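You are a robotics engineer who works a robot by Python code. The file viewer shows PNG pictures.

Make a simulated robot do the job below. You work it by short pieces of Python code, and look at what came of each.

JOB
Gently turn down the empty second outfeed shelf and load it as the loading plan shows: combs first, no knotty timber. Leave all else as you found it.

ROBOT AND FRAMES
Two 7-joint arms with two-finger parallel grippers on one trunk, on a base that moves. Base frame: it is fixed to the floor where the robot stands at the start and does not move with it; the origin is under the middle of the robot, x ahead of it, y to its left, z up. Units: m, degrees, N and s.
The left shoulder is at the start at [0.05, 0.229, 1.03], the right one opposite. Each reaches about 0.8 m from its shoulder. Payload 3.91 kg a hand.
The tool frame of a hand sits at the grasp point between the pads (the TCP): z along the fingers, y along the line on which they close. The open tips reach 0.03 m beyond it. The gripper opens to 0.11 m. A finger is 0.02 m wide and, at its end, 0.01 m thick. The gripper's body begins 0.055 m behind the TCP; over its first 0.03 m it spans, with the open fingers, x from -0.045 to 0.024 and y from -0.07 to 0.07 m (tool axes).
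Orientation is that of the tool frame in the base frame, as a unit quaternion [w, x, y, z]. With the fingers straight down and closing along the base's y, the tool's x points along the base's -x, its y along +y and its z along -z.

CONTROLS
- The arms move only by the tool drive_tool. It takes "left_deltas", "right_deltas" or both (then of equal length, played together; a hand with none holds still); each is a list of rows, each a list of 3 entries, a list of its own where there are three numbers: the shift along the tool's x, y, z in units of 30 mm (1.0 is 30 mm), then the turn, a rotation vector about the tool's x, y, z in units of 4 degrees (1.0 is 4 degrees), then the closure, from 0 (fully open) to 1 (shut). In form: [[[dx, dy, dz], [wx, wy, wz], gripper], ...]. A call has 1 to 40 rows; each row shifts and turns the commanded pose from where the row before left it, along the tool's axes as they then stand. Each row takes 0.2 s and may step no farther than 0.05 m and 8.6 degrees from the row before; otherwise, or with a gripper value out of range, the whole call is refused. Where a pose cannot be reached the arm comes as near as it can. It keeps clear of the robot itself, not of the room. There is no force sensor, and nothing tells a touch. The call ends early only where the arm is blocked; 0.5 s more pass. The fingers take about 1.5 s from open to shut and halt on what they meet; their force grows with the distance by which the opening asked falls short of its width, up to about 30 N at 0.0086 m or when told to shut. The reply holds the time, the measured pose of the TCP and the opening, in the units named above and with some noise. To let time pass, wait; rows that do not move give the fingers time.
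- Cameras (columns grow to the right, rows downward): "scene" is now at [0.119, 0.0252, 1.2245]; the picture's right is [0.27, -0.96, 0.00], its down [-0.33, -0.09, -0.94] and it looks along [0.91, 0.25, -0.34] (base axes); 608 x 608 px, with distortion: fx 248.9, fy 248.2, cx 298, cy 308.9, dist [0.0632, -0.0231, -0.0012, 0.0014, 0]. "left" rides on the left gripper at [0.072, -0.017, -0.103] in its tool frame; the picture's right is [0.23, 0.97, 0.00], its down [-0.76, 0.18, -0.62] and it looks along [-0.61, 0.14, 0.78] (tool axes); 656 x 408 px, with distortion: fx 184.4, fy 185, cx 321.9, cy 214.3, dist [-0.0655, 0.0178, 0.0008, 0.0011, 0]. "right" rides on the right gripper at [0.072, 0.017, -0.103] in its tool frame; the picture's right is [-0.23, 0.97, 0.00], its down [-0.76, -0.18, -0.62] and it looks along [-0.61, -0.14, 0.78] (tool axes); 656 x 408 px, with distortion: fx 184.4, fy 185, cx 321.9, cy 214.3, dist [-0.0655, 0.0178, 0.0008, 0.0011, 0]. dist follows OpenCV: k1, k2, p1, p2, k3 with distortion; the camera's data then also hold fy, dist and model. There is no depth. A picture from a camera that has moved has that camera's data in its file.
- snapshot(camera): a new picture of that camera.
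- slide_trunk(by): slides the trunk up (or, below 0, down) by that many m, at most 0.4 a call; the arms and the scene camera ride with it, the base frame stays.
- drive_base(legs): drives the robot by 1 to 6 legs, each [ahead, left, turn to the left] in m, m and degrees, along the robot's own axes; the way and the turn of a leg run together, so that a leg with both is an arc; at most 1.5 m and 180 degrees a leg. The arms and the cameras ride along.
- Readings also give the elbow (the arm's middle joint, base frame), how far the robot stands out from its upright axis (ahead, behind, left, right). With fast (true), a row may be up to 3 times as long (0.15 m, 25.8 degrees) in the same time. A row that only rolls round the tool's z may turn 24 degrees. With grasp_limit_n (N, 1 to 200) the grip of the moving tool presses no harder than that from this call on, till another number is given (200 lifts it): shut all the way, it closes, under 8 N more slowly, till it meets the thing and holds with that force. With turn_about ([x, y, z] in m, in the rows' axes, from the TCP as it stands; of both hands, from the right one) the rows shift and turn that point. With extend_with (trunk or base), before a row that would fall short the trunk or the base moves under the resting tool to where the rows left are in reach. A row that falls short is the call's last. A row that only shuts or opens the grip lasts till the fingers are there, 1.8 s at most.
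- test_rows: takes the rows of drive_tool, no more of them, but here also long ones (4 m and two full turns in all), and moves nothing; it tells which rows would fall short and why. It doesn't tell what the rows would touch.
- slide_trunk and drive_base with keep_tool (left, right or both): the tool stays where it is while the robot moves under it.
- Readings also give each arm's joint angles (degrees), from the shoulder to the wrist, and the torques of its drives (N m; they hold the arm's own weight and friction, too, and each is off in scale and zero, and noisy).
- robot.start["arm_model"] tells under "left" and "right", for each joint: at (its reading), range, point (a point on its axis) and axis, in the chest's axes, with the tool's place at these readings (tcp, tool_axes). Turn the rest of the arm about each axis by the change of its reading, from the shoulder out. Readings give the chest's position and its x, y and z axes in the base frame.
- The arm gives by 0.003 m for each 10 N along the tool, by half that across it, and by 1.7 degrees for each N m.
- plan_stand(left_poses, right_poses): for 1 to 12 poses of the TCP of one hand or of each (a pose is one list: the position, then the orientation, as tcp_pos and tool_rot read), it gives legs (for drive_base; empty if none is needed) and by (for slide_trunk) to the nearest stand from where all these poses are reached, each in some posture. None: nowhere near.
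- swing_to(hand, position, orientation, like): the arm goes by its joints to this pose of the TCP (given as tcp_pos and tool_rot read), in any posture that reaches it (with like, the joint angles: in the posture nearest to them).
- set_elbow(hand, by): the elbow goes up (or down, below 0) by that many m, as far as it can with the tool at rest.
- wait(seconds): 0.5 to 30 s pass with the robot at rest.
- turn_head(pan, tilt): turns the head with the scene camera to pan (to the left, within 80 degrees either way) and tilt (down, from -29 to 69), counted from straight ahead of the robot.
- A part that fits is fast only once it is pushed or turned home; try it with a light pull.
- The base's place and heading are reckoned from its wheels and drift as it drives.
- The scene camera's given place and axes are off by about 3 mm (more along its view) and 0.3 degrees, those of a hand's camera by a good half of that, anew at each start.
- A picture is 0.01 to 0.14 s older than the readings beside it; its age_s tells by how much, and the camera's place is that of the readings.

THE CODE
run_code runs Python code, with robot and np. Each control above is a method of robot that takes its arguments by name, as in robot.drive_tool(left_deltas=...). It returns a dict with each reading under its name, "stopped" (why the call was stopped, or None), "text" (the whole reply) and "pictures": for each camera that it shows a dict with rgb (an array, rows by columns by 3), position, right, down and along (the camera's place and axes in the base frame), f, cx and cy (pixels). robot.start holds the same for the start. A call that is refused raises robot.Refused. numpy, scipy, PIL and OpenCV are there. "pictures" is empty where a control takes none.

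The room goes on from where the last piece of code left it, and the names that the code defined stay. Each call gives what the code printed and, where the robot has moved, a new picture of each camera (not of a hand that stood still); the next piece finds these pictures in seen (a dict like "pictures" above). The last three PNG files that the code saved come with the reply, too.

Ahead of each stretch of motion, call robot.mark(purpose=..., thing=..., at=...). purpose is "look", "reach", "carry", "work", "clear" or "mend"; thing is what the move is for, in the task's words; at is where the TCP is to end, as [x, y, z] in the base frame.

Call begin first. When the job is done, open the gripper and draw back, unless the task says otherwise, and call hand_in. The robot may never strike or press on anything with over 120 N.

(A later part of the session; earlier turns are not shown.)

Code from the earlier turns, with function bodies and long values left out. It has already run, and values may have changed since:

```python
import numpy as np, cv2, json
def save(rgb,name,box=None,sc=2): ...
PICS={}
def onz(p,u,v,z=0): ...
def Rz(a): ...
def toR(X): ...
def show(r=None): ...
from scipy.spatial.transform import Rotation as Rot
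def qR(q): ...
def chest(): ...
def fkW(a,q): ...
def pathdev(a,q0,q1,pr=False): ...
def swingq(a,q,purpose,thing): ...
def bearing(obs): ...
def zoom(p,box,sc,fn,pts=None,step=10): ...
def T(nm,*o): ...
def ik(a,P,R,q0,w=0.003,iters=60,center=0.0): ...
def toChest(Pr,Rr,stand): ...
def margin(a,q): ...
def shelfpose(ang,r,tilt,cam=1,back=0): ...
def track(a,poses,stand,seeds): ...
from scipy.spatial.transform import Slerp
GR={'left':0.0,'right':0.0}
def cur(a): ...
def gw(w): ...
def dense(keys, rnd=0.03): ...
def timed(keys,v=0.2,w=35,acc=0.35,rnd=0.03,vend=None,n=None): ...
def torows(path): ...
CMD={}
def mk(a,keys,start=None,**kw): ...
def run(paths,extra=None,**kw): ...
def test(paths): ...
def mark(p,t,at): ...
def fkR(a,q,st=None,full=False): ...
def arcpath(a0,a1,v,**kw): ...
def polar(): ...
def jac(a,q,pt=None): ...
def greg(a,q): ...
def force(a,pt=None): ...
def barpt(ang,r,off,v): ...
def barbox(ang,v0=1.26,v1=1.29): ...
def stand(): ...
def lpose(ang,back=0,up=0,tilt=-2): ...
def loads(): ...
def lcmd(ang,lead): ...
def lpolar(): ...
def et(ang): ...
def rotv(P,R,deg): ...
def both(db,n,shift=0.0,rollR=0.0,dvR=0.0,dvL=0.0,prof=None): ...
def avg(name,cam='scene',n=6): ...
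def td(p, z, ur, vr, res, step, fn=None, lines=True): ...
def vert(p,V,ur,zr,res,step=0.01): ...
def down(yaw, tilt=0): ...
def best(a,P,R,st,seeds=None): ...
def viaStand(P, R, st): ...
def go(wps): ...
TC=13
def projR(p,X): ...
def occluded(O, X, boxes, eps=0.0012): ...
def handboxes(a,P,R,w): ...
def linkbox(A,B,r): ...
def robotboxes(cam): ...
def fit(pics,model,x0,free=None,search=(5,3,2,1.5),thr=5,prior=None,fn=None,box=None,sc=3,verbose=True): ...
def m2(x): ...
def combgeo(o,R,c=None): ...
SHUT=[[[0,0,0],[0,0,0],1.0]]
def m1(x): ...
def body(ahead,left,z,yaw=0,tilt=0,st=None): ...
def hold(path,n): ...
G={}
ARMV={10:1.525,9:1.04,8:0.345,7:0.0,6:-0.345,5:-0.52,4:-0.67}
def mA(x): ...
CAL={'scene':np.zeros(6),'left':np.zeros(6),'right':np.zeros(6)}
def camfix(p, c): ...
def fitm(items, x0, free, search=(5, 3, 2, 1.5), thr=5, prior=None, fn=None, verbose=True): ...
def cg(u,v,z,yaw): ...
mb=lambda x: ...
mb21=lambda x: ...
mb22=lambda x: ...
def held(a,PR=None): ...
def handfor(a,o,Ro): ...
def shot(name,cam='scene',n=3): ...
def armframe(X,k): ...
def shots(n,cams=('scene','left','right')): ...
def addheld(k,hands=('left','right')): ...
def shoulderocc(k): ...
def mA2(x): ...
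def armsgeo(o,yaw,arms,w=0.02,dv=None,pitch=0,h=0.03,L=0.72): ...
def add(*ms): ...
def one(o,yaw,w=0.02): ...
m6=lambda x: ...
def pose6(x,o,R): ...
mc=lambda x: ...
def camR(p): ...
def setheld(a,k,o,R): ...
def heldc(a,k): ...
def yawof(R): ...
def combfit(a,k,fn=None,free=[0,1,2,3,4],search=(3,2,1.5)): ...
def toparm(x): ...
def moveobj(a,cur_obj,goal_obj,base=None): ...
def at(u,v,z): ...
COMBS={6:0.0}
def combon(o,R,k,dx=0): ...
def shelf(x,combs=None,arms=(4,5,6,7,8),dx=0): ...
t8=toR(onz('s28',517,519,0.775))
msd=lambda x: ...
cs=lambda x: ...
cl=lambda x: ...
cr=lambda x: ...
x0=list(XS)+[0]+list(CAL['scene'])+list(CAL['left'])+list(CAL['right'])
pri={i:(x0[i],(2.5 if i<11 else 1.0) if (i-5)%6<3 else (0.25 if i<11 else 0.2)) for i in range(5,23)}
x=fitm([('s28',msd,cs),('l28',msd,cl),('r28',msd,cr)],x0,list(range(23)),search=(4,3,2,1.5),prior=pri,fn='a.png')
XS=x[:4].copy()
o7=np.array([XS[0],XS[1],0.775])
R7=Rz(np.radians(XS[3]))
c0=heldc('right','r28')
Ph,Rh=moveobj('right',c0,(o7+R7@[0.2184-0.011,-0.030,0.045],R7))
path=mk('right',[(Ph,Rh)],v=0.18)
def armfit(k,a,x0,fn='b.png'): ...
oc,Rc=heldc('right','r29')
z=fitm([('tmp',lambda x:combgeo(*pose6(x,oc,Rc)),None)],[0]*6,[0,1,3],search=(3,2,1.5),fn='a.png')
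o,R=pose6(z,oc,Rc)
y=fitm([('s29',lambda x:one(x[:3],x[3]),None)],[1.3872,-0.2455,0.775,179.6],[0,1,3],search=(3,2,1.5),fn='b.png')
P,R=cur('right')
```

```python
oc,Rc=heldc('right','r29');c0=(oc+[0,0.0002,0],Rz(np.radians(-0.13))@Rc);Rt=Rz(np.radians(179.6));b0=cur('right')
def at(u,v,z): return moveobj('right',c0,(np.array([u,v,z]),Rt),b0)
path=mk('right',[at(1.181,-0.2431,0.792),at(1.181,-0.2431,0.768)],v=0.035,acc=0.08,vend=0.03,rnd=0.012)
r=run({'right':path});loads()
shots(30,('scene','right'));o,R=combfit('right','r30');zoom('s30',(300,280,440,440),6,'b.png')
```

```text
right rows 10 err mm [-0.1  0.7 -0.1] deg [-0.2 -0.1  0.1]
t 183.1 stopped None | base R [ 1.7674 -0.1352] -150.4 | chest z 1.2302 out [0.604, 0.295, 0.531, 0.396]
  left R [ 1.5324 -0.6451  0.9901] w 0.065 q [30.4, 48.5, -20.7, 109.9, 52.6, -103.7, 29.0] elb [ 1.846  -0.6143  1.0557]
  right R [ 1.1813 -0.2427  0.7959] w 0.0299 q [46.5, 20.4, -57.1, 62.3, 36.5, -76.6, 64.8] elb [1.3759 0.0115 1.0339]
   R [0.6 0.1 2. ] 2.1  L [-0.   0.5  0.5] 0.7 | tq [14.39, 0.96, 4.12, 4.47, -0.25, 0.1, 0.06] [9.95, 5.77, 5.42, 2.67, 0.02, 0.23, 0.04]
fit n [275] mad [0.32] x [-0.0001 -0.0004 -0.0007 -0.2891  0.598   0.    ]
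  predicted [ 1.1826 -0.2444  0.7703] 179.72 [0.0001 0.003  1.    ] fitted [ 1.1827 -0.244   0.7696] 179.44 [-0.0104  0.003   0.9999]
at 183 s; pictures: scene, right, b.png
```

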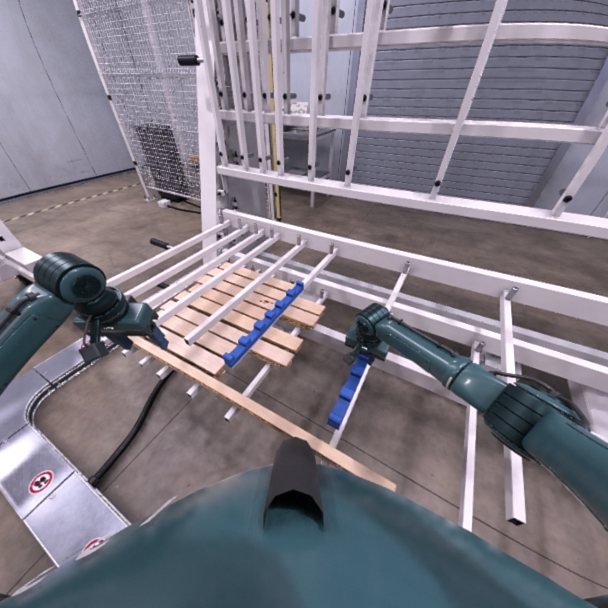

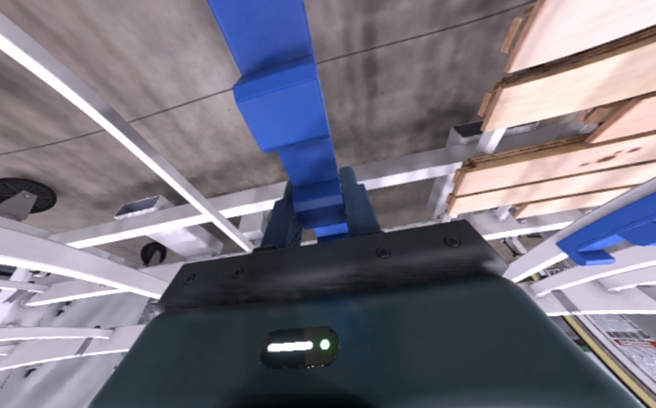

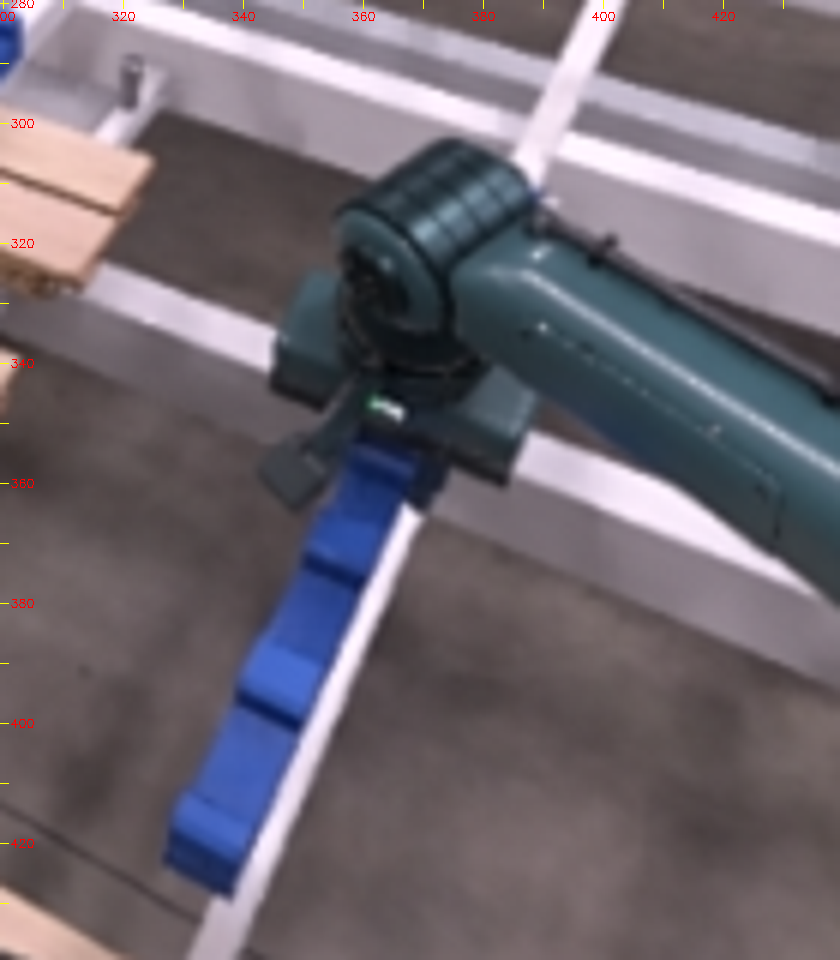

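```python
mark('work','second comb against the tip of arm 7',at(1.169,-0.2431,0.76)[0])
path=mk('right',[at(1.180,-0.2431,0.7590),at(1.163,-0.2430,0.7580)],start=CMD['right'],v=0.02,acc=0.08,rnd=0.004)
r=run({'right':path});loads()
shots(31,('scene','right'));o,R=combfit('right','r31');zoom('s31',(200,260,440,440),5,'b.png')
```

```text
right rows 7 err mm [4.6 1.3 1.8] deg [-0.2 -0.3  0.1]
t 184.8 stopped None | base R [ 1.7676 -0.1352] -150.4 | chest z 1.2288 out [0.617, 0.295, 0.531, 0.384]
  left R [ 1.5341 -0.6454  0.9905] w 0.065 q [30.4, 48.5, -20.7, 109.8, 52.6, -103.7, 29.0] elb [ 1.8454 -0.6125  1.0558]
  right R [ 1.168  -0.2419  0.7878] w 0.0299 q [47.9, 18.4, -56.8, 55.5, 37.0, -73.7, 61.5] elb [ 1.3748 -0.0025  1.036 ]
   R [-7.6 -1.6 -3. ] 8.3  L [-0.  -0.  -0.2] 0.2 | tq [16.34, 2.9, 4.37, 2.31, -1.01, 1.02, -0.03] [9.71, 5.78, 5.46, 2.4, -0.04, 0.2, 0.03]
fit n [255] mad [0.22] x [-0.0008 -0.0002 -0.0004 -0.4977  1.2245  0.    ]
  predicted [ 1.1686 -0.2431  0.7608] 179.77 [-0.0023  0.0012  1.    ] fitted [ 1.1694 -0.2429  0.7603] 179.27 [-0.0237  0.001   0.9997]
at 185 s; pictures: scene, right, b.png
```

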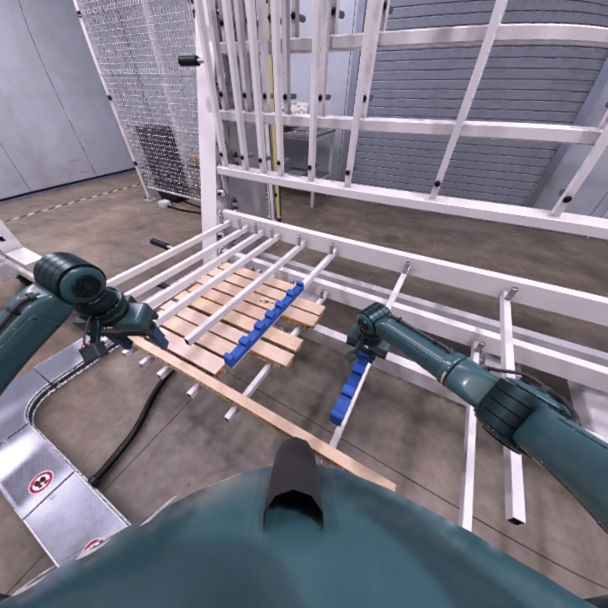

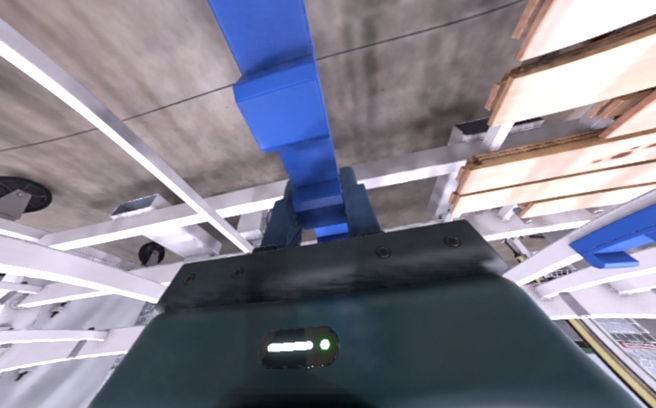

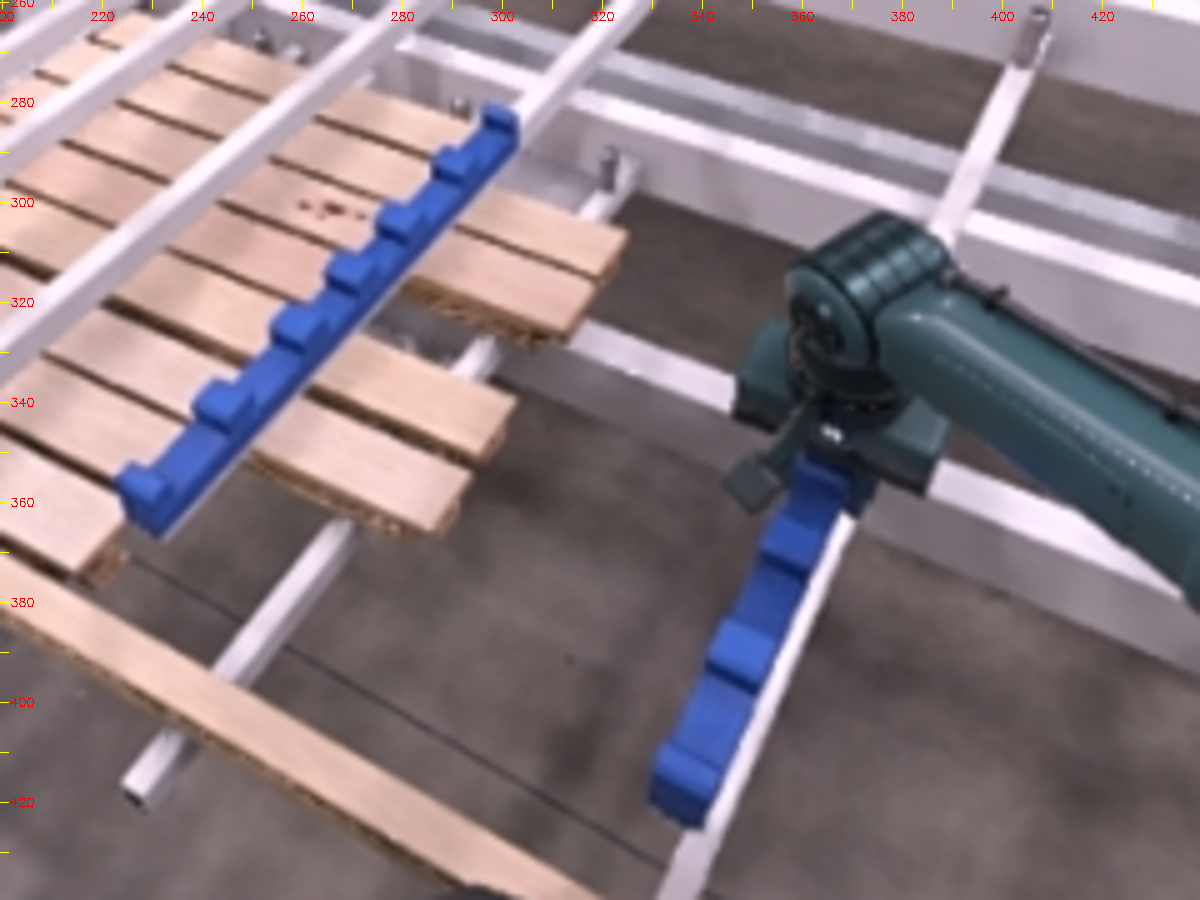

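```python
TYPE=['stile','rail','bar','stile','stile','rail','bar']
DIM={'stile':[0.625,0.057],'rail':[0.465,0.057],'bar':[0.52,0.034]}
def timgeo(o,R,L,W,ft=0.009,side=True,H=0.056):
    # origin: centre of the top face, x along the length
    xs=np.linspace(-L/2,L/2,11);S=[]
    for y in(-W/2,W/2):
        S+=[[[a,y,0],[b,y,0]] for a,b in zip(xs[:-1],xs[1:])]
    for e in(-L/2,L/2): S.append([[e,-W/2,0],[e,W/2,0]])
    return np.array(S)@R.T+o,[(o,R,[-L/2,-W/2,-ft],[L/2,W/2,0]),(o,R,[-L/2+0.04,-W/2+0.006,-H],[L/2-0.04,W/2-0.006,0])]
TN=['stile','rail','bar']
def mT(x,T=None):
    ms=[]
    for i,t in enumerate(TYPE):
        j=TN.index(t);o=np.array([x[3*i],x[3*i+1],x[21]]);R=Rz(np.radians(x[3*i+2]))
        if T is not None: Q=Rz(np.radians(T[2]));c=np.array([2.0,1.04,0]);o=c+Q@(o-c)+[T[0],T[1],0];R=Q@R
        ms.append(timgeo(o,R,x[22+2*j],x[23+2*j]))
    return add(*ms)
x0=[]
for u_,v_ in[(1.724,1.04),(1.824,1.042),(1.918,1.045),(2.003,1.048),(2.095,1.05),(2.19,1.05),(2.286,1.054)]: x0+=[u_,v_,91.2]
x0+=[0.886]+DIM['stile']+DIM['rail']+DIM['bar']
p=PICS['s19'];p['cam']='scene';p['occ']=[]
XT=fitm([('s19',mT,None)],x0,[i for i in range(28) if i!=21],search=(3,2,1.5),verbose=False)
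x1=list(XT)+[0.01,-0.008,0]
mT2=lambda x:mT(x,x[28:31])
for k in('s20','s22'): shoulderocc(k)
x1=fitm([('s20',mT2,None),('s22',mT2,None)],x1,[28,29,30],search=(7,5,3,2),verbose=False)
x1=fitm([('s19',mT,None),('s20',mT2,None),('s22',mT2,None),('r20',mT2,None),('l20',mT2,None)],x1,list(range(31)),search=(4,3,2,1.5),fn='a.png',verbose=False)
print(x1[:21].reshape(7,3),x1[21:]);XT=x1
```

```text
[[ 1.7234  1.0413 90.835 ]
 [ 1.824   1.0432 91.6535]
 [ 1.9193  1.0455 91.4836]
 [ 2.0038  1.0472 91.0847]
 [ 2.0954  1.0497 91.6822]
 [ 2.1911  1.0506 90.8883]
 [ 2.2851  1.0536 91.8077]] [ 0.8856  0.6217  0.0558  0.4656  0.0561  0.5236  0.0326  0.0111 -0.0072 -0.1551]
at 185 s; pictures: a.png
```

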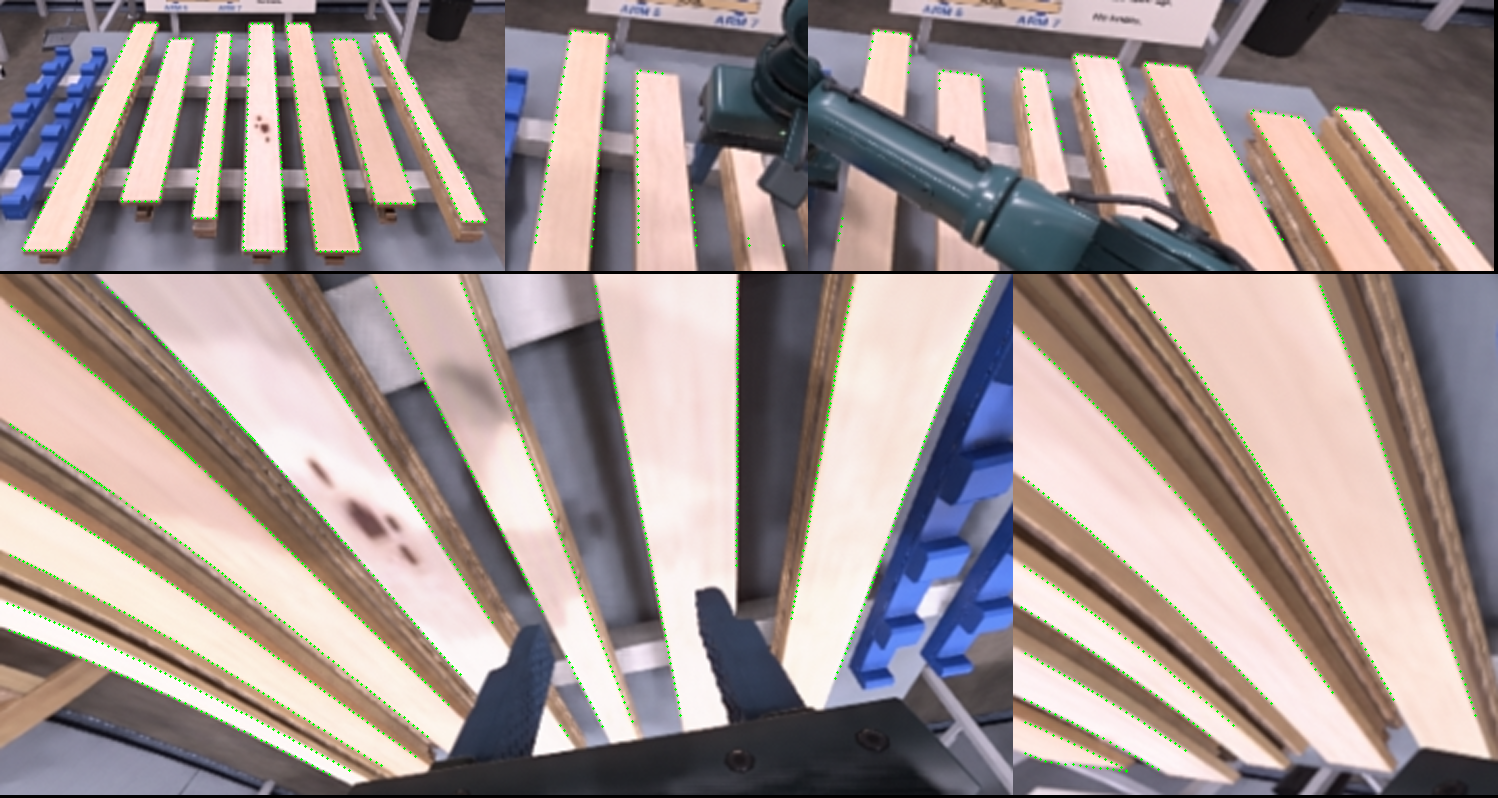

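```python
COMBS={6:0.0,7:0.0}
def clear_to(a,target,g,up=0.07,n=None,gopen=None):
    P,R=CMD[a];GR[a]=gopen if gopen is not None else g
    return hold(mk(a,[(P+[0,0,up],None,GR[a]),(P+[0,0,up+0.05]+(target[0]-P)*[0.2,0.2,0],Slerp([0,1],Rot.from_matrix([R,target[1]]))(0.15).as_matrix(),GR[a]),(target[0],target[1],g)],start=(P,R),rnd=0.05,v=0.22,w=38,n=n),1)
WO={'stile':0.074,'rail':0.074,'bar':0.055}
tr=body(0.585,-0.115,1.05,0,TC);tl=body(0.585,0.115,1.05,0,TC)
pr=clear_to('right',tr,gw(WO['bar']),gopen=gw(0.06));pl=hold(mk('left',[tl+(gw(WO['stile']),)],n=len(pr)-4),3)
mark('clear','second comb',tr[0])
r=run({'left':pl,'right':pr})
mark('reach','first stile and first bar',[1.82,1.04,0.895])
r=robot.slide_trunk(by=-0.08);show(r)
shots(32,('scene',));save(PICS['s32']['rgb'],'b.png')
go([(1.87,0.12,150),(1.83,0.44,91)])
shots(33);save(PICS['s33']['rgb'],'a.png')
```

```text
left rows 10 err mm [-2.2  2.1  1.4] deg [-0.1 -0.2 -0.2]
right rows 10 err mm [2.  1.5 0.8] deg [-0.2  0.2  0.2]
t 187.9 stopped None | base R [ 1.7674 -0.1352] -150.4 | chest z 1.2292 out [0.621, 0.295, 0.37, 0.382]
  left R [ 1.3135 -0.522   1.0514] w 0.074 q [68.1, 15.3, -50.6, 73.7, 48.7, -103.7, 41.2] elb [ 1.6257 -0.5586  1.1274]
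  right R [ 1.2041 -0.3226  1.0508] w 0.0561 q [69.2, 17.7, -53.7, 75.7, 51.9, -102.1, 43.1] elb [ 1.3271 -0.0313  1.1351]
t 189.4 stopped None | base R [ 1.7674 -0.1352] -150.4 | chest z 1.15 out [0.621, 0.295, 0.372, 0.383]
  left R [ 1.3136 -0.5221  0.9718] w 0.074 q [68.3, 15.7, -51.2, 74.0, 49.4, -103.4, 41.5] elb [ 1.6266 -0.5594  1.0497]
  right R [ 1.2026 -0.3221  0.9726] w 0.0561 q [69.4, 17.9, -54.1, 75.8, 52.2, -101.9, 43.4] elb [ 1.3277 -0.0311  1.0572]
t 195.3 stopped None | base R [1.8269 0.4201] 92.4 | chest z 1.1505 out [0.621, 0.295, 0.372, 0.383]
  left R [1.691  1.0042 0.97  ] w 0.074 q [68.3, 15.7, -51.2, 73.9, 49.3, -103.3, 41.5] elb [1.5159 0.7439 1.0511]
  right R [1.9197 1.0111 0.9701] w 0.0561 q [69.3, 17.9, -54.0, 75.8, 52.3, -101.8, 43.3] elb [2.1214 0.7673 1.057 ]
at 195 s; pictures: scene, right, left, b.png, a.png
```

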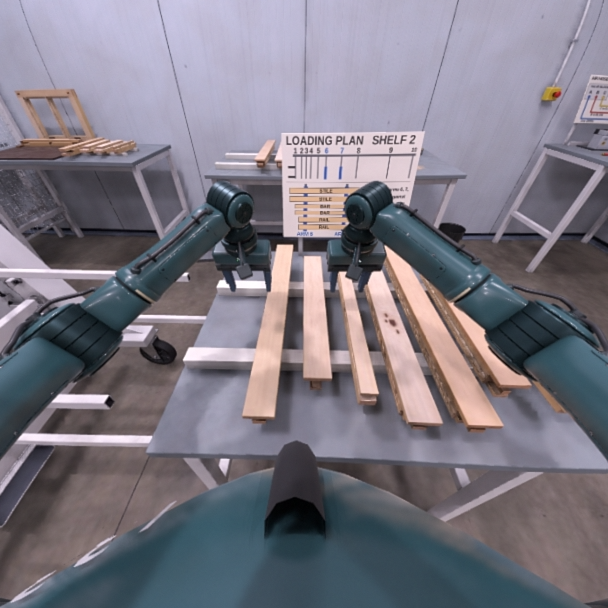

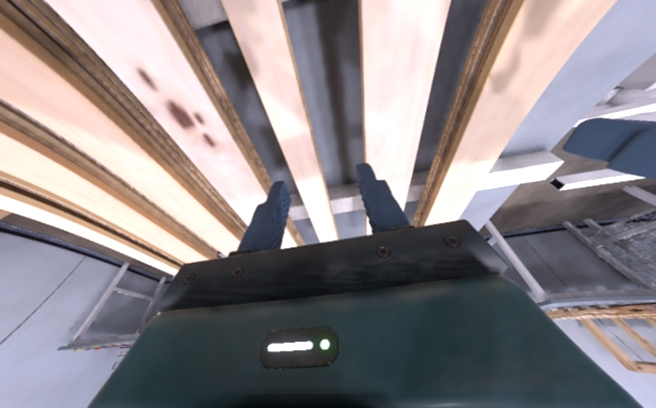

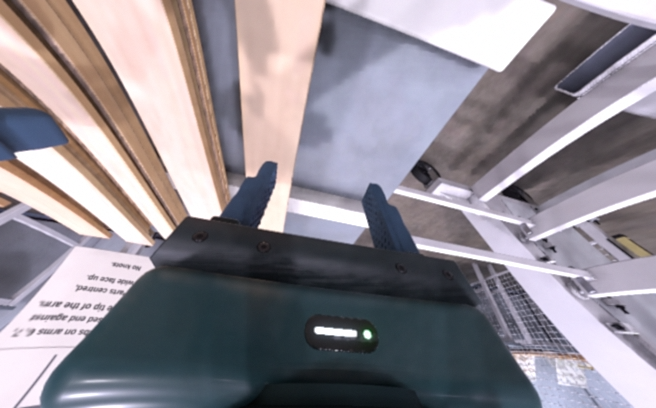

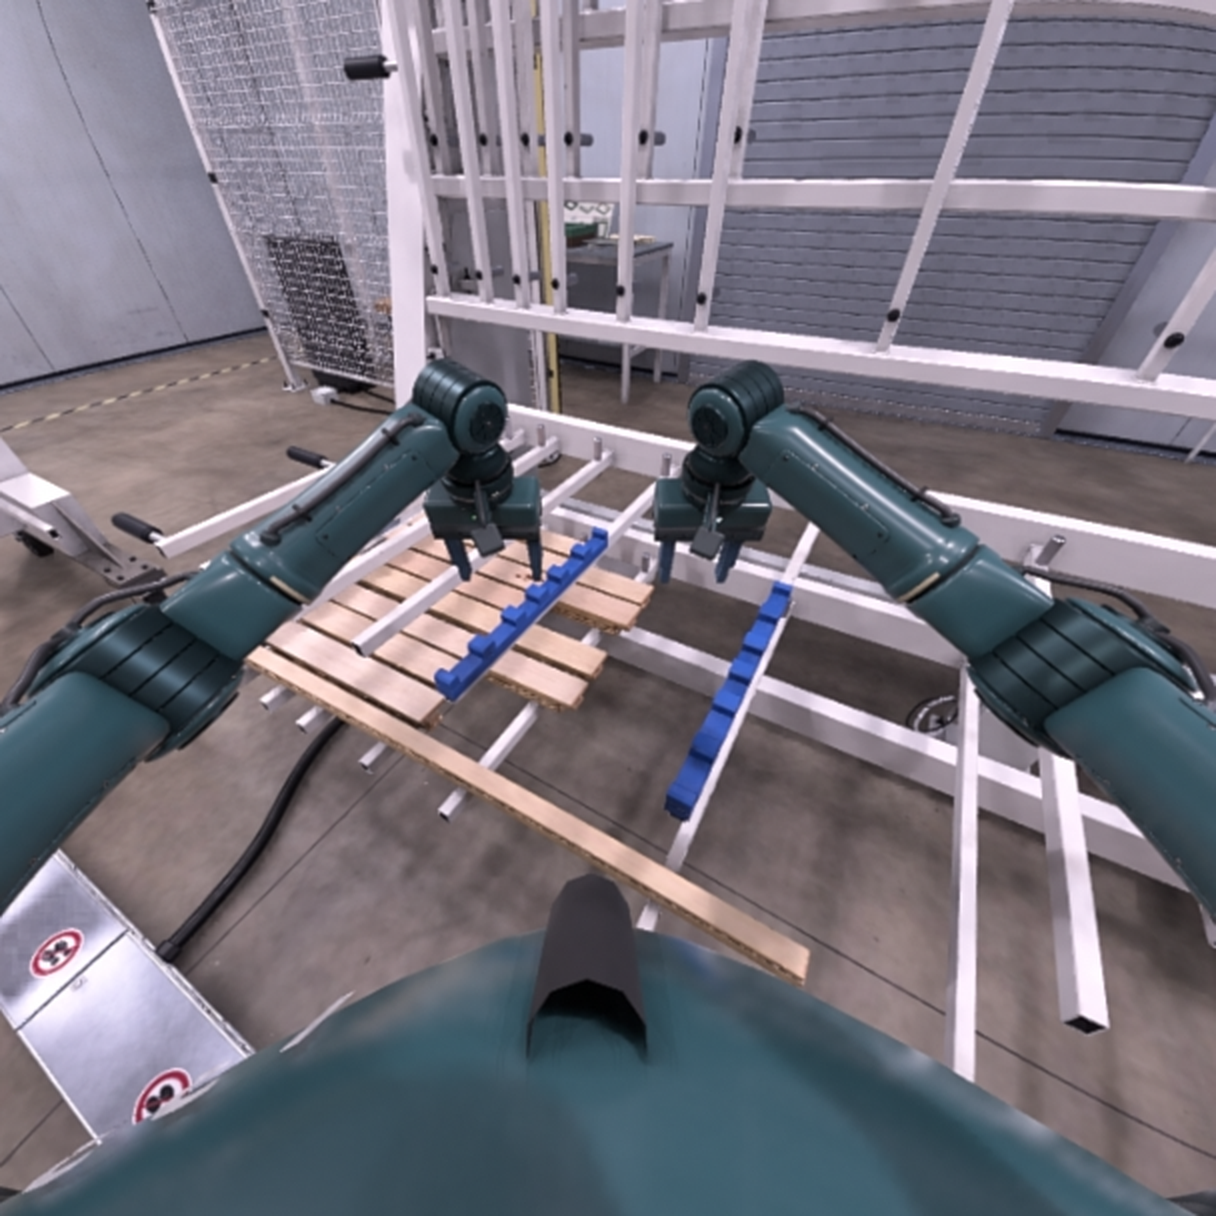

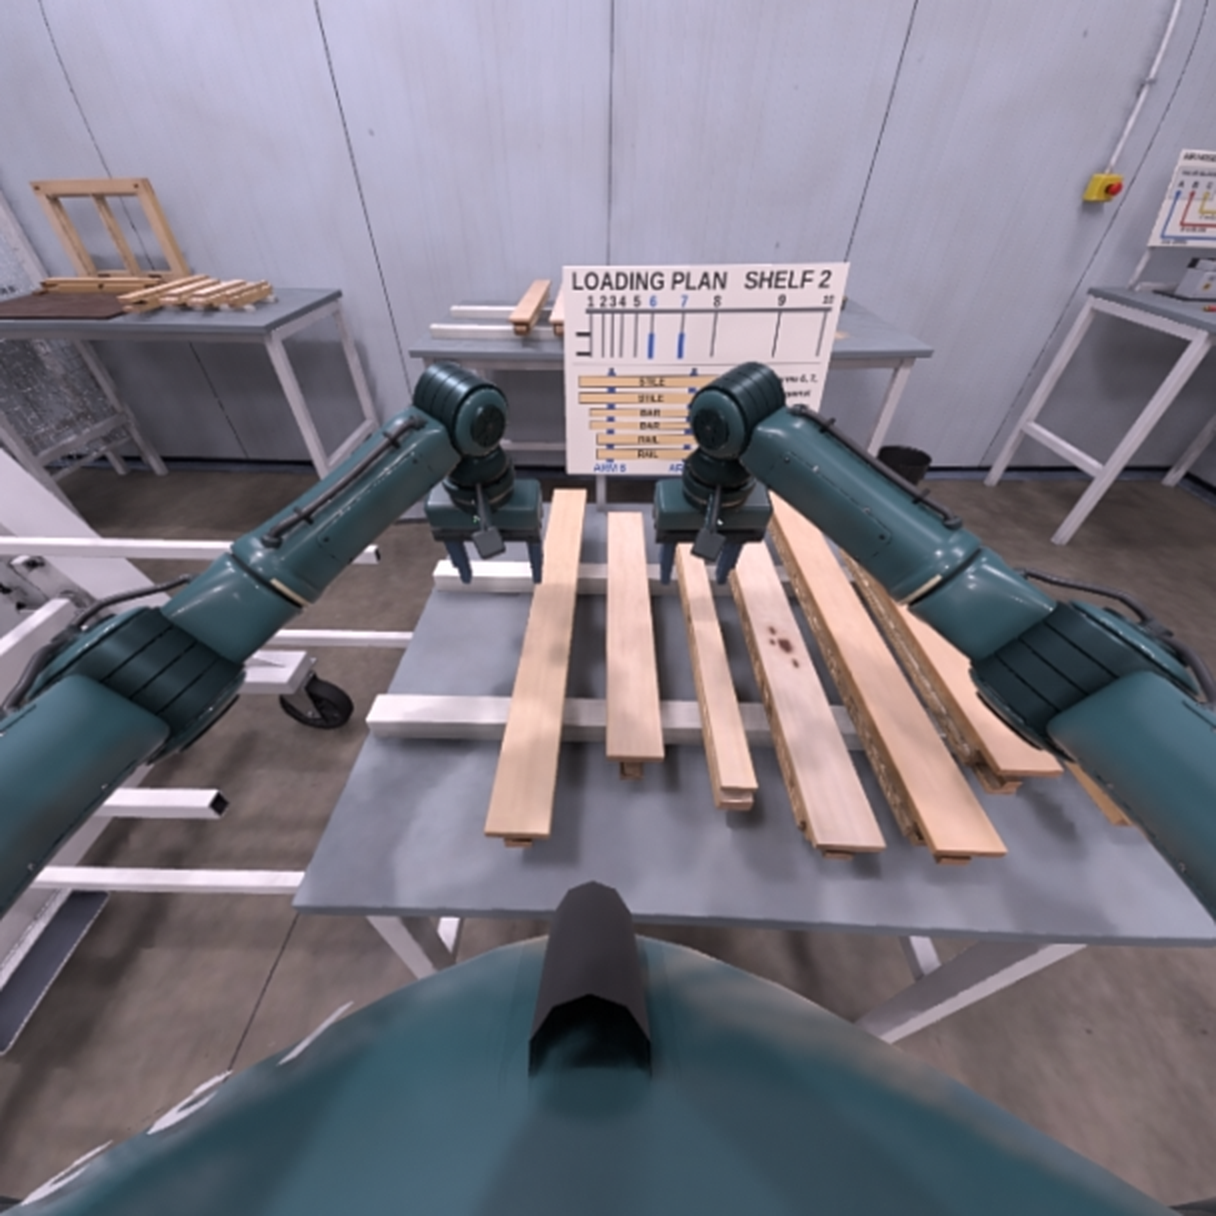

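```python
DIM={'stile':[0.6217,0.056],'rail':[0.4656,0.056],'bar':[0.5236,0.0326]}
TAB=XT[:21].reshape(7,3).copy();ZT=0.8856;ONTAB=list(range(7))
def tabpose(i,T):
    Q=Rz(np.radians(T[2]));c=np.array([2.0,1.04,0]);o=c+Q@(np.array([TAB[i,0],TAB[i,1],ZT])-c)+[T[0],T[1],T[3] if len(T)>3 else 0];return o,Q@Rz(np.radians(TAB[i,2]))
def tabmodel(T): return add(*[timgeo(*tabpose(i,T),*DIM[TYPE[i]]) for i in ONTAB])
def coarse(keys,model,x0,ranges):
    import itertools
    gs=[]
    for k in keys:
        p=PICS[k];im=cv2.GaussianBlur(p['rgb'].astype(np.float32),(0,0),1.2)
        gs.append((cv2.Sobel(im,cv2.CV_32F,1,0),cv2.Sobel(im,cv2.CV_32F,0,1)))
    S,B=model(np.array(x0,float));S=np.array(S);vis=[]
    for k in keys: vis.append(~occluded(toR(PICS[k]['position']),S.mean(1),B+PICS[k]['occ'],0.0004))
    bestv=(-1,None)
    for d in itertools.product(*ranges.values()):
        x=np.array(x0,float);x[list(ranges)]+=d;S=np.array(model(x)[0]);sc=0
        for k,(gx,gy),vi in zip(keys,gs,vis):
            a=projR(PICS[k],S[vi,0]);b=projR(PICS[k],S[vi,1]);H,W=gx.shape[:2];m=(a+b)/2;t=b-a;L=np.linalg.norm(t,axis=1)+1e-9
            ok=(m[:,0]>1)&(m[:,0]<W-2)&(m[:,1]>1)&(m[:,1]<H-2)&(a[:,0]>-5e3)&(b[:,0]>-5e3);j=np.round(m[ok]).astype(int);n_=np.stack([-t[ok,1],t[ok,0]],1)/L[ok,None]
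            g=np.linalg.norm(gx[j[:,1],j[:,0]]*n_[:,:1]+gy[j[:,1],j[:,0]]*n_[:,1:],axis=1);sc+=np.sqrt(g).sum()
        if sc>bestv[0]: bestv=(sc,x)
    return bestv[1]
def tablefit(n,T0=(0,0,0),rg=0.04):
    T=coarse(['s%d'%n],tabmodel,list(T0)+[0],{0:np.arange(-rg,rg+1e-6,0.005),1:np.arange(-0.03,0.031,0.006),2:[-1.2,-0.6,0,0.6,1.2]});print('coarse',T)
    T=fitm([('s%d'%n,tabmodel,None)],T,[0,1,2],search=(4,3,2,1.5))
    T2=fitm([(c+str(n),tabmodel,None) for c in'slr'],T,[0,1,2,3],search=(4,3,2,1.5),fn='a.png');return T2
def single(i,T,keys):
    o,R=tabpose(i,T);m=lambda x:timgeo(o+[x[0],0,0],Rz(np.radians(x[1]))@R,*DIM[TYPE[i]])
    x=fitm([(k,m,None) for k in keys],[0,0],[0,1],search=(3,2,1.5));return o+[x[0],0,0],Rz(np.radians(x[1]))@R
T1=tablefit(33,(0.01,0,0))
oL,RLt=single(0,T1,['l33','s33']);oR,RRt=single(2,T1,['r33','s33']);print(oL,yawof(RLt),oR,yawof(RRt))
mm=lambda x:add(armsgeo(np.array(x[:3]),x[3],(4,5,6,7,8)),combon(np.array(x[:3])+[0,0,x[6]],Rz(np.radians(x[3])),6,x[4]),combon(np.array(x[:3])+[0,0,x[7]],Rz(np.radians(x[3])),7,x[5]))
x=fitm([('s32',mm,None)],[1.3872,-0.2463,0.775,179.7,0,0,0,0],[0,1,2,3,4,5],search=(3,2,1.5),fn='b.png')
```

```text
coarse [ 0.02  -0.006  0.     0.   ]
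fit n [445] mad [0.17] x [ 0.021  -0.0066 -0.4864  0.    ]
fit n [444, 483, 1027] mad [0.33, 0.59, 0.36] x [ 0.0223 -0.0062 -0.5306 -0.0008]
fit n [124, 104] mad [0.17, 0.1] x [-0.0005 -0.0375]
fit n [173, 68] mad [0.09, 0.53] x [ 0.0002 -0.0519]
[1.7452 1.0376 0.8848] 90.26690502764043 [1.9418 1.04   0.8848] 90.90112850166295
fit n [519] mad [0.27] x [  1.385   -0.2459   0.7742 179.8246  -0.0009  -0.0008   0.       0.    ]
at 195 s; pictures: a.png, b.png
```

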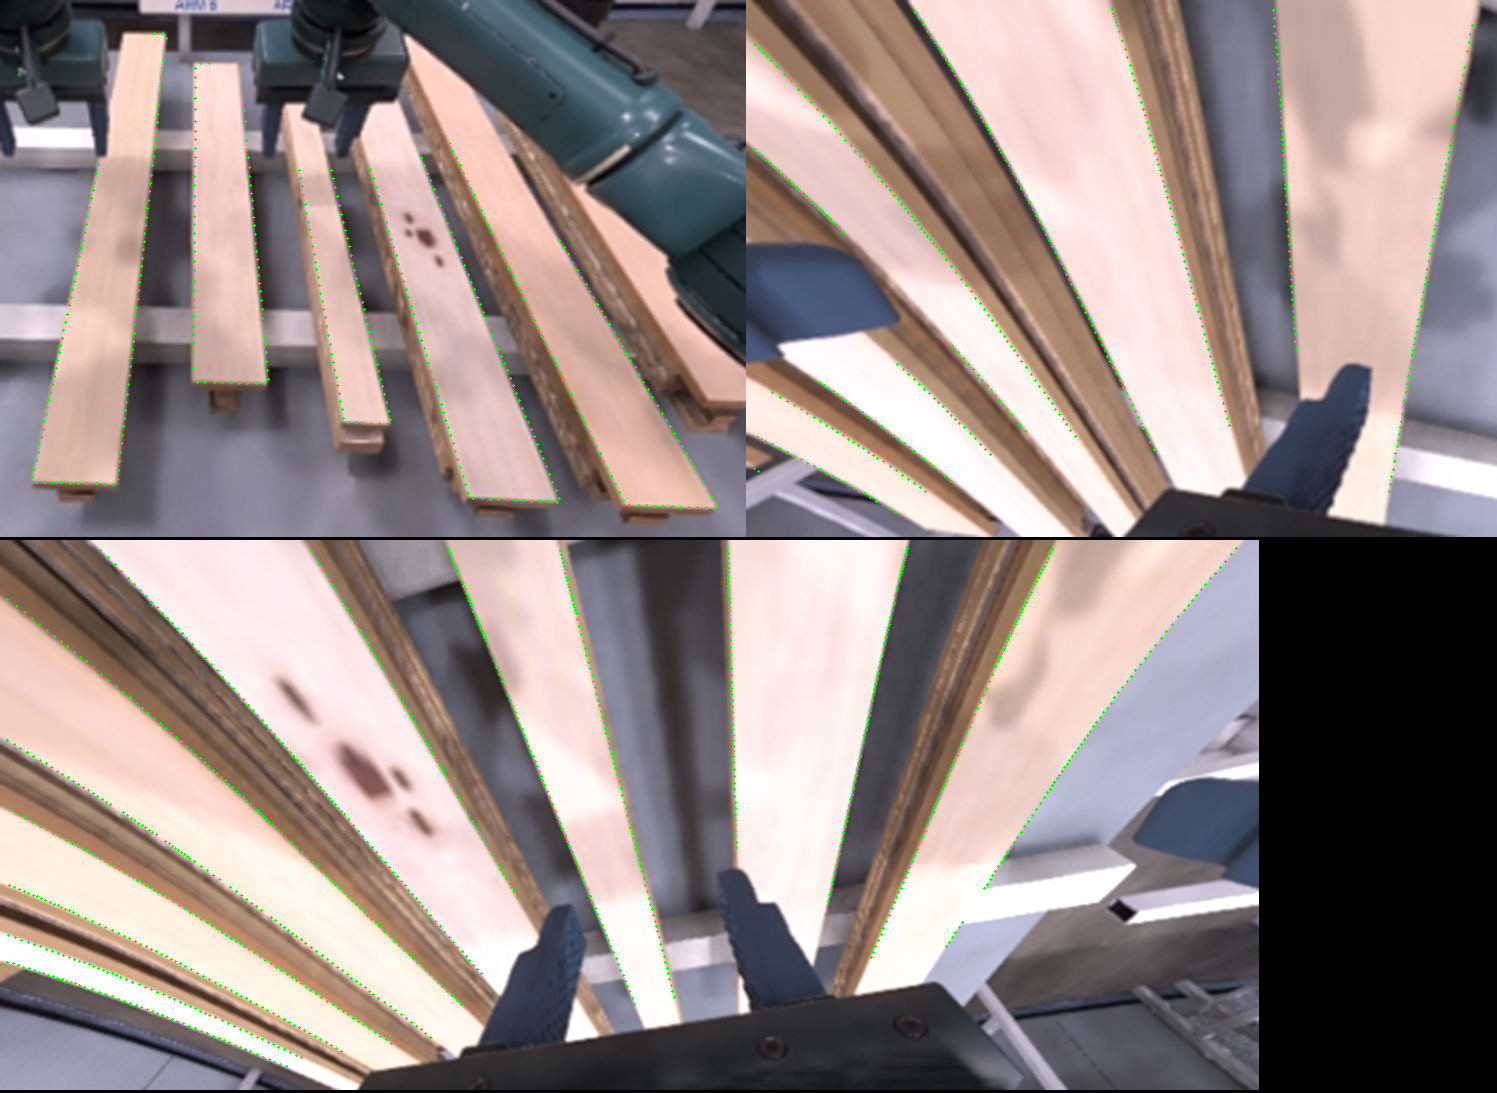

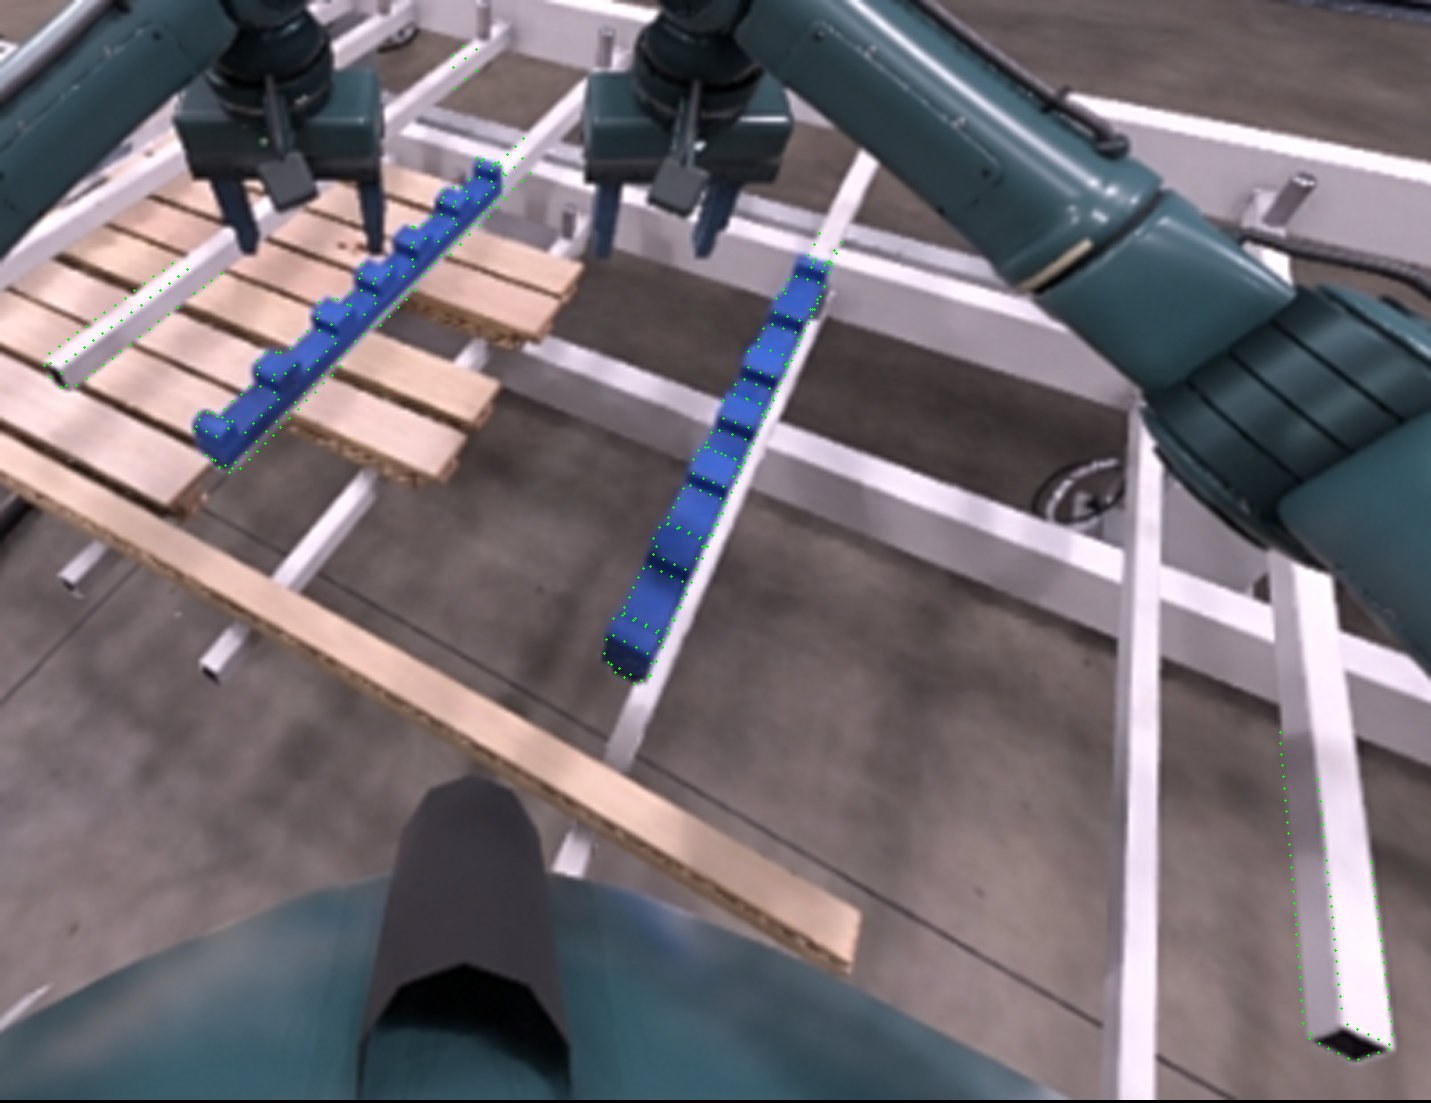

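```python
def grasp(o,R,tilt=TC):
    y=yawof(R);return o+R@[-0.003,0,0.008],down(y,tilt)
def pickpaths(items,n=None):
    ps={}
    for a,(o,R) in items.items():
        Pg,Rg=grasp(o,R);ps[a]=mk(a,[(Pg+[0,0,0.05],Rg),(Pg,Rg)],v=0.13,rnd=0.02,vend=0.12,n=n or 9)
    return ps
items={'left':(oL,RLt),'right':(oR,RRt)}
ps=pickpaths(items);r=test(ps)
if 'every row' in r['text']:
    r=run(ps,extra={'left':SHUT,'right':SHUT});shots(34)
```

```text
every row is in reach
left rows 10 err mm [1.1 0.5 0.2] deg [0.1 0.  0.1]
right rows 10 err mm [1.1 0.7 0.3] deg [ 0.1 -0.2  0.3]
t 198.4 stopped None | base R [1.827  0.4204] 92.4 | chest z 1.1505 out [0.649, 0.295, 0.313, 0.383]
  left R [1.7463 1.0352 0.893 ] w 0.0558 q [66.2, 4.8, -55.5, 56.1, 43.7, -90.3, 37.4] elb [1.5783 0.7491 1.0359]
  right R [1.943  1.0377 0.8931] w 0.0328 q [64.0, 17.8, -55.7, 66.9, 48.2, -91.4, 38.3] elb [2.1219 0.7584 1.03  ]
at 198 s; pictures: scene, right, left
```

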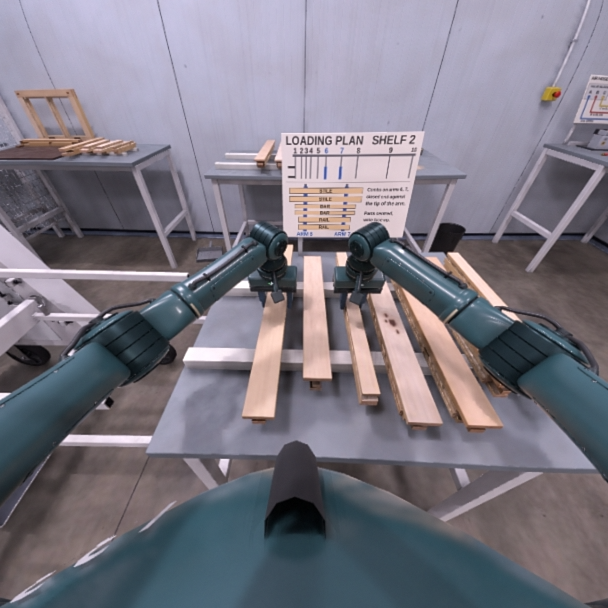

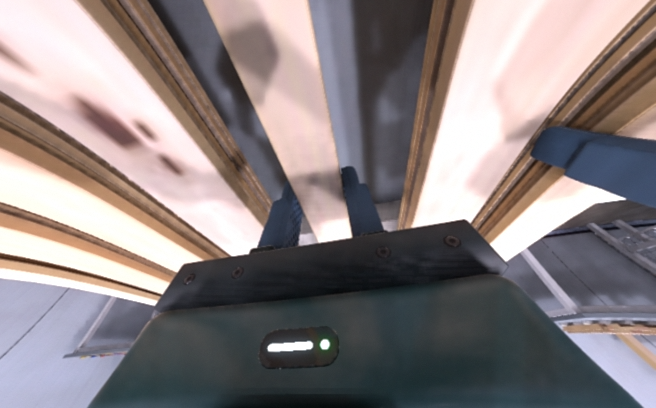

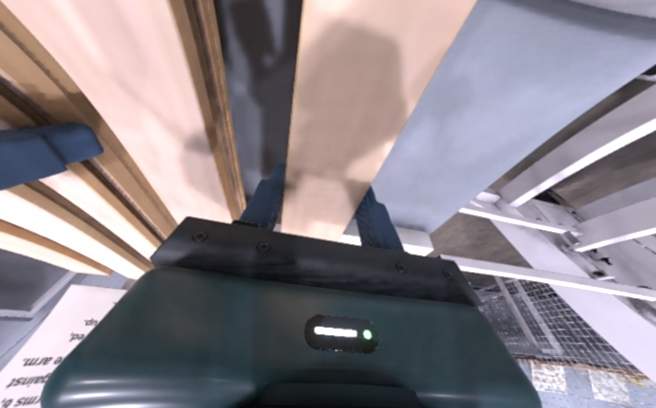

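```python
HT={}
def inhand(a,k,o,R,t,free=[1,3],fn=None,search=(6,4,3,2,1.5)):
    PICS['tmp']=dict(PICS[k]);PICS['tmp']['occ']=PICS[k].get('occ0',PICS[k]['occ'])
    z=fitm([('tmp',lambda x:timgeo(*pose6(x,o,R),*DIM[t]),None)],[0]*6,free,search=search,fn=fn);return pose6(z,o,R)
DIM['bar'][1]=0.0328
for a,t in(('left','stile'),('right','bar')):
    k=a[0]+'34';o,R=inhand(a,k,*items[a],t,free=[1,2,3]);setheld(a,k,o,R);HT[a]=t;P,Rh=cur(a);G[a]=(Rh.T@(o-P),Rh.T@R);print(a,o,yawof(R),G[a][0])
def lift(sp=0.15,ah=0.57,z=0.975):
    ps={}
    for a,sg in(('left',1),('right',-1)):
        P,R=CMD[a];ps[a]=mk(a,[(P+[0,0,0.04],None),(P+[0,0,0.075],None),body(ah,sg*sp,z,0,TC)],start=(P,R),v=0.12,acc=0.2,rnd=0.025,n=11)
    return ps
mark('carry','first stile and first bar',[1.06,-0.42,0.85])
r=run(lift());loads();shots(35);save(PICS['s35']['rgb'],'a.png')
def checkheld(n,hands,fn='b.png'):
    out={}
    for a in hands:
        o,R=heldc(a,a[0]+str(n));m=lambda x:timgeo(*pose6(x,o,R),*DIM[HT[a]])
        for c in 'slr':
            k=c+str(n)
            if k in PICS: PICS['t'+c]=dict(PICS[k]);PICS['t'+c]['occ']=PICS[k].get('occ0',PICS[k]['occ'])
        z=fitm([('t'+a[0],m,None)],[0]*6,[1,2,3,4],search=(5,3,2,1.5),verbose=False);print(a,'hand cam: dy dz mm',z[1:3]*1000,'yaw pitch',z[3:5])
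        z2=fitm([('t'+a[0],m,None),('ts',m,None)],z,[0,1,2,3,4],search=(4,3,2,1.5),verbose=False,fn=fn if a==hands[0] else 'c.png');print(a,'with scene: d mm',z2[:3]*1000,'yaw pitch',z2[3:5])
        out[a]=pose6(z2,o,R)
    return out
o=checkheld(35,['left','right'])
```

```text
fit n [148] mad [0.15] x [ 0.      0.0003  0.0023 -0.1432  0.      0.    ]
left [1.7448 1.0376 0.8871] 90.12373036756621 [-0.0011  0.0015  0.0063]
fit n [141] mad [0.18] x [0.     0.0011 0.0137 0.2446 0.     0.    ]
right [1.9407 1.04   0.8984] 91.14574395931521 [-0.0035  0.0022 -0.0047]
left rows 11 err mm [ 0.1  1.5 -0.2] deg [-0.3 -0.1 -0.3]
right rows 11 err mm [ 1.1  0.2 -1.1] deg [-0.1 -0.2 -0.1]
t 201.7 stopped None | base R [1.827  0.4204] 92.4 | chest z 1.1488 out [0.603, 0.295, 0.407, 0.414]
  left R [1.6534 0.9851 0.9748] w 0.0558 q [65.5, 22.3, -48.3, 82.4, 51.1, -106.2, 41.2] elb [1.4836 0.7268 1.0402]
  right R [1.954  0.9963 0.9739] w 0.0328 q [67.5, 23.8, -52.3, 83.0, 54.1, -104.3, 43.7] elb [2.1539 0.7576 1.0487]
   R [ 0.3 -1.1  3.9] 4.0  L [ 0.5 -0.1  6.8] 6.8 | tq [16.87, 0.62, 6.01, 3.3, -0.17, 0.15, -0.01] [18.74, -0.52, 6.96, 3.62, -0.25, 0.39, 0.07]
left hand cam: dy dz mm [ 0.0387 -0.119 ] yaw pitch [-0.1257  0.3122]
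left with scene: d mm [0.1354 0.2999 1.6562] yaw pitch [ 0.1119 -1.3422]
right hand cam: dy dz mm [1.8168 4.3477] yaw pitch [ 0.1496 -0.0539]
right with scene: d mm [7.7234 2.0504 7.6237] yaw pitch [ 0.2805 -2.159 ]
at 202 s; pictures: scene, right, left, a.png, b.png, c.png
```

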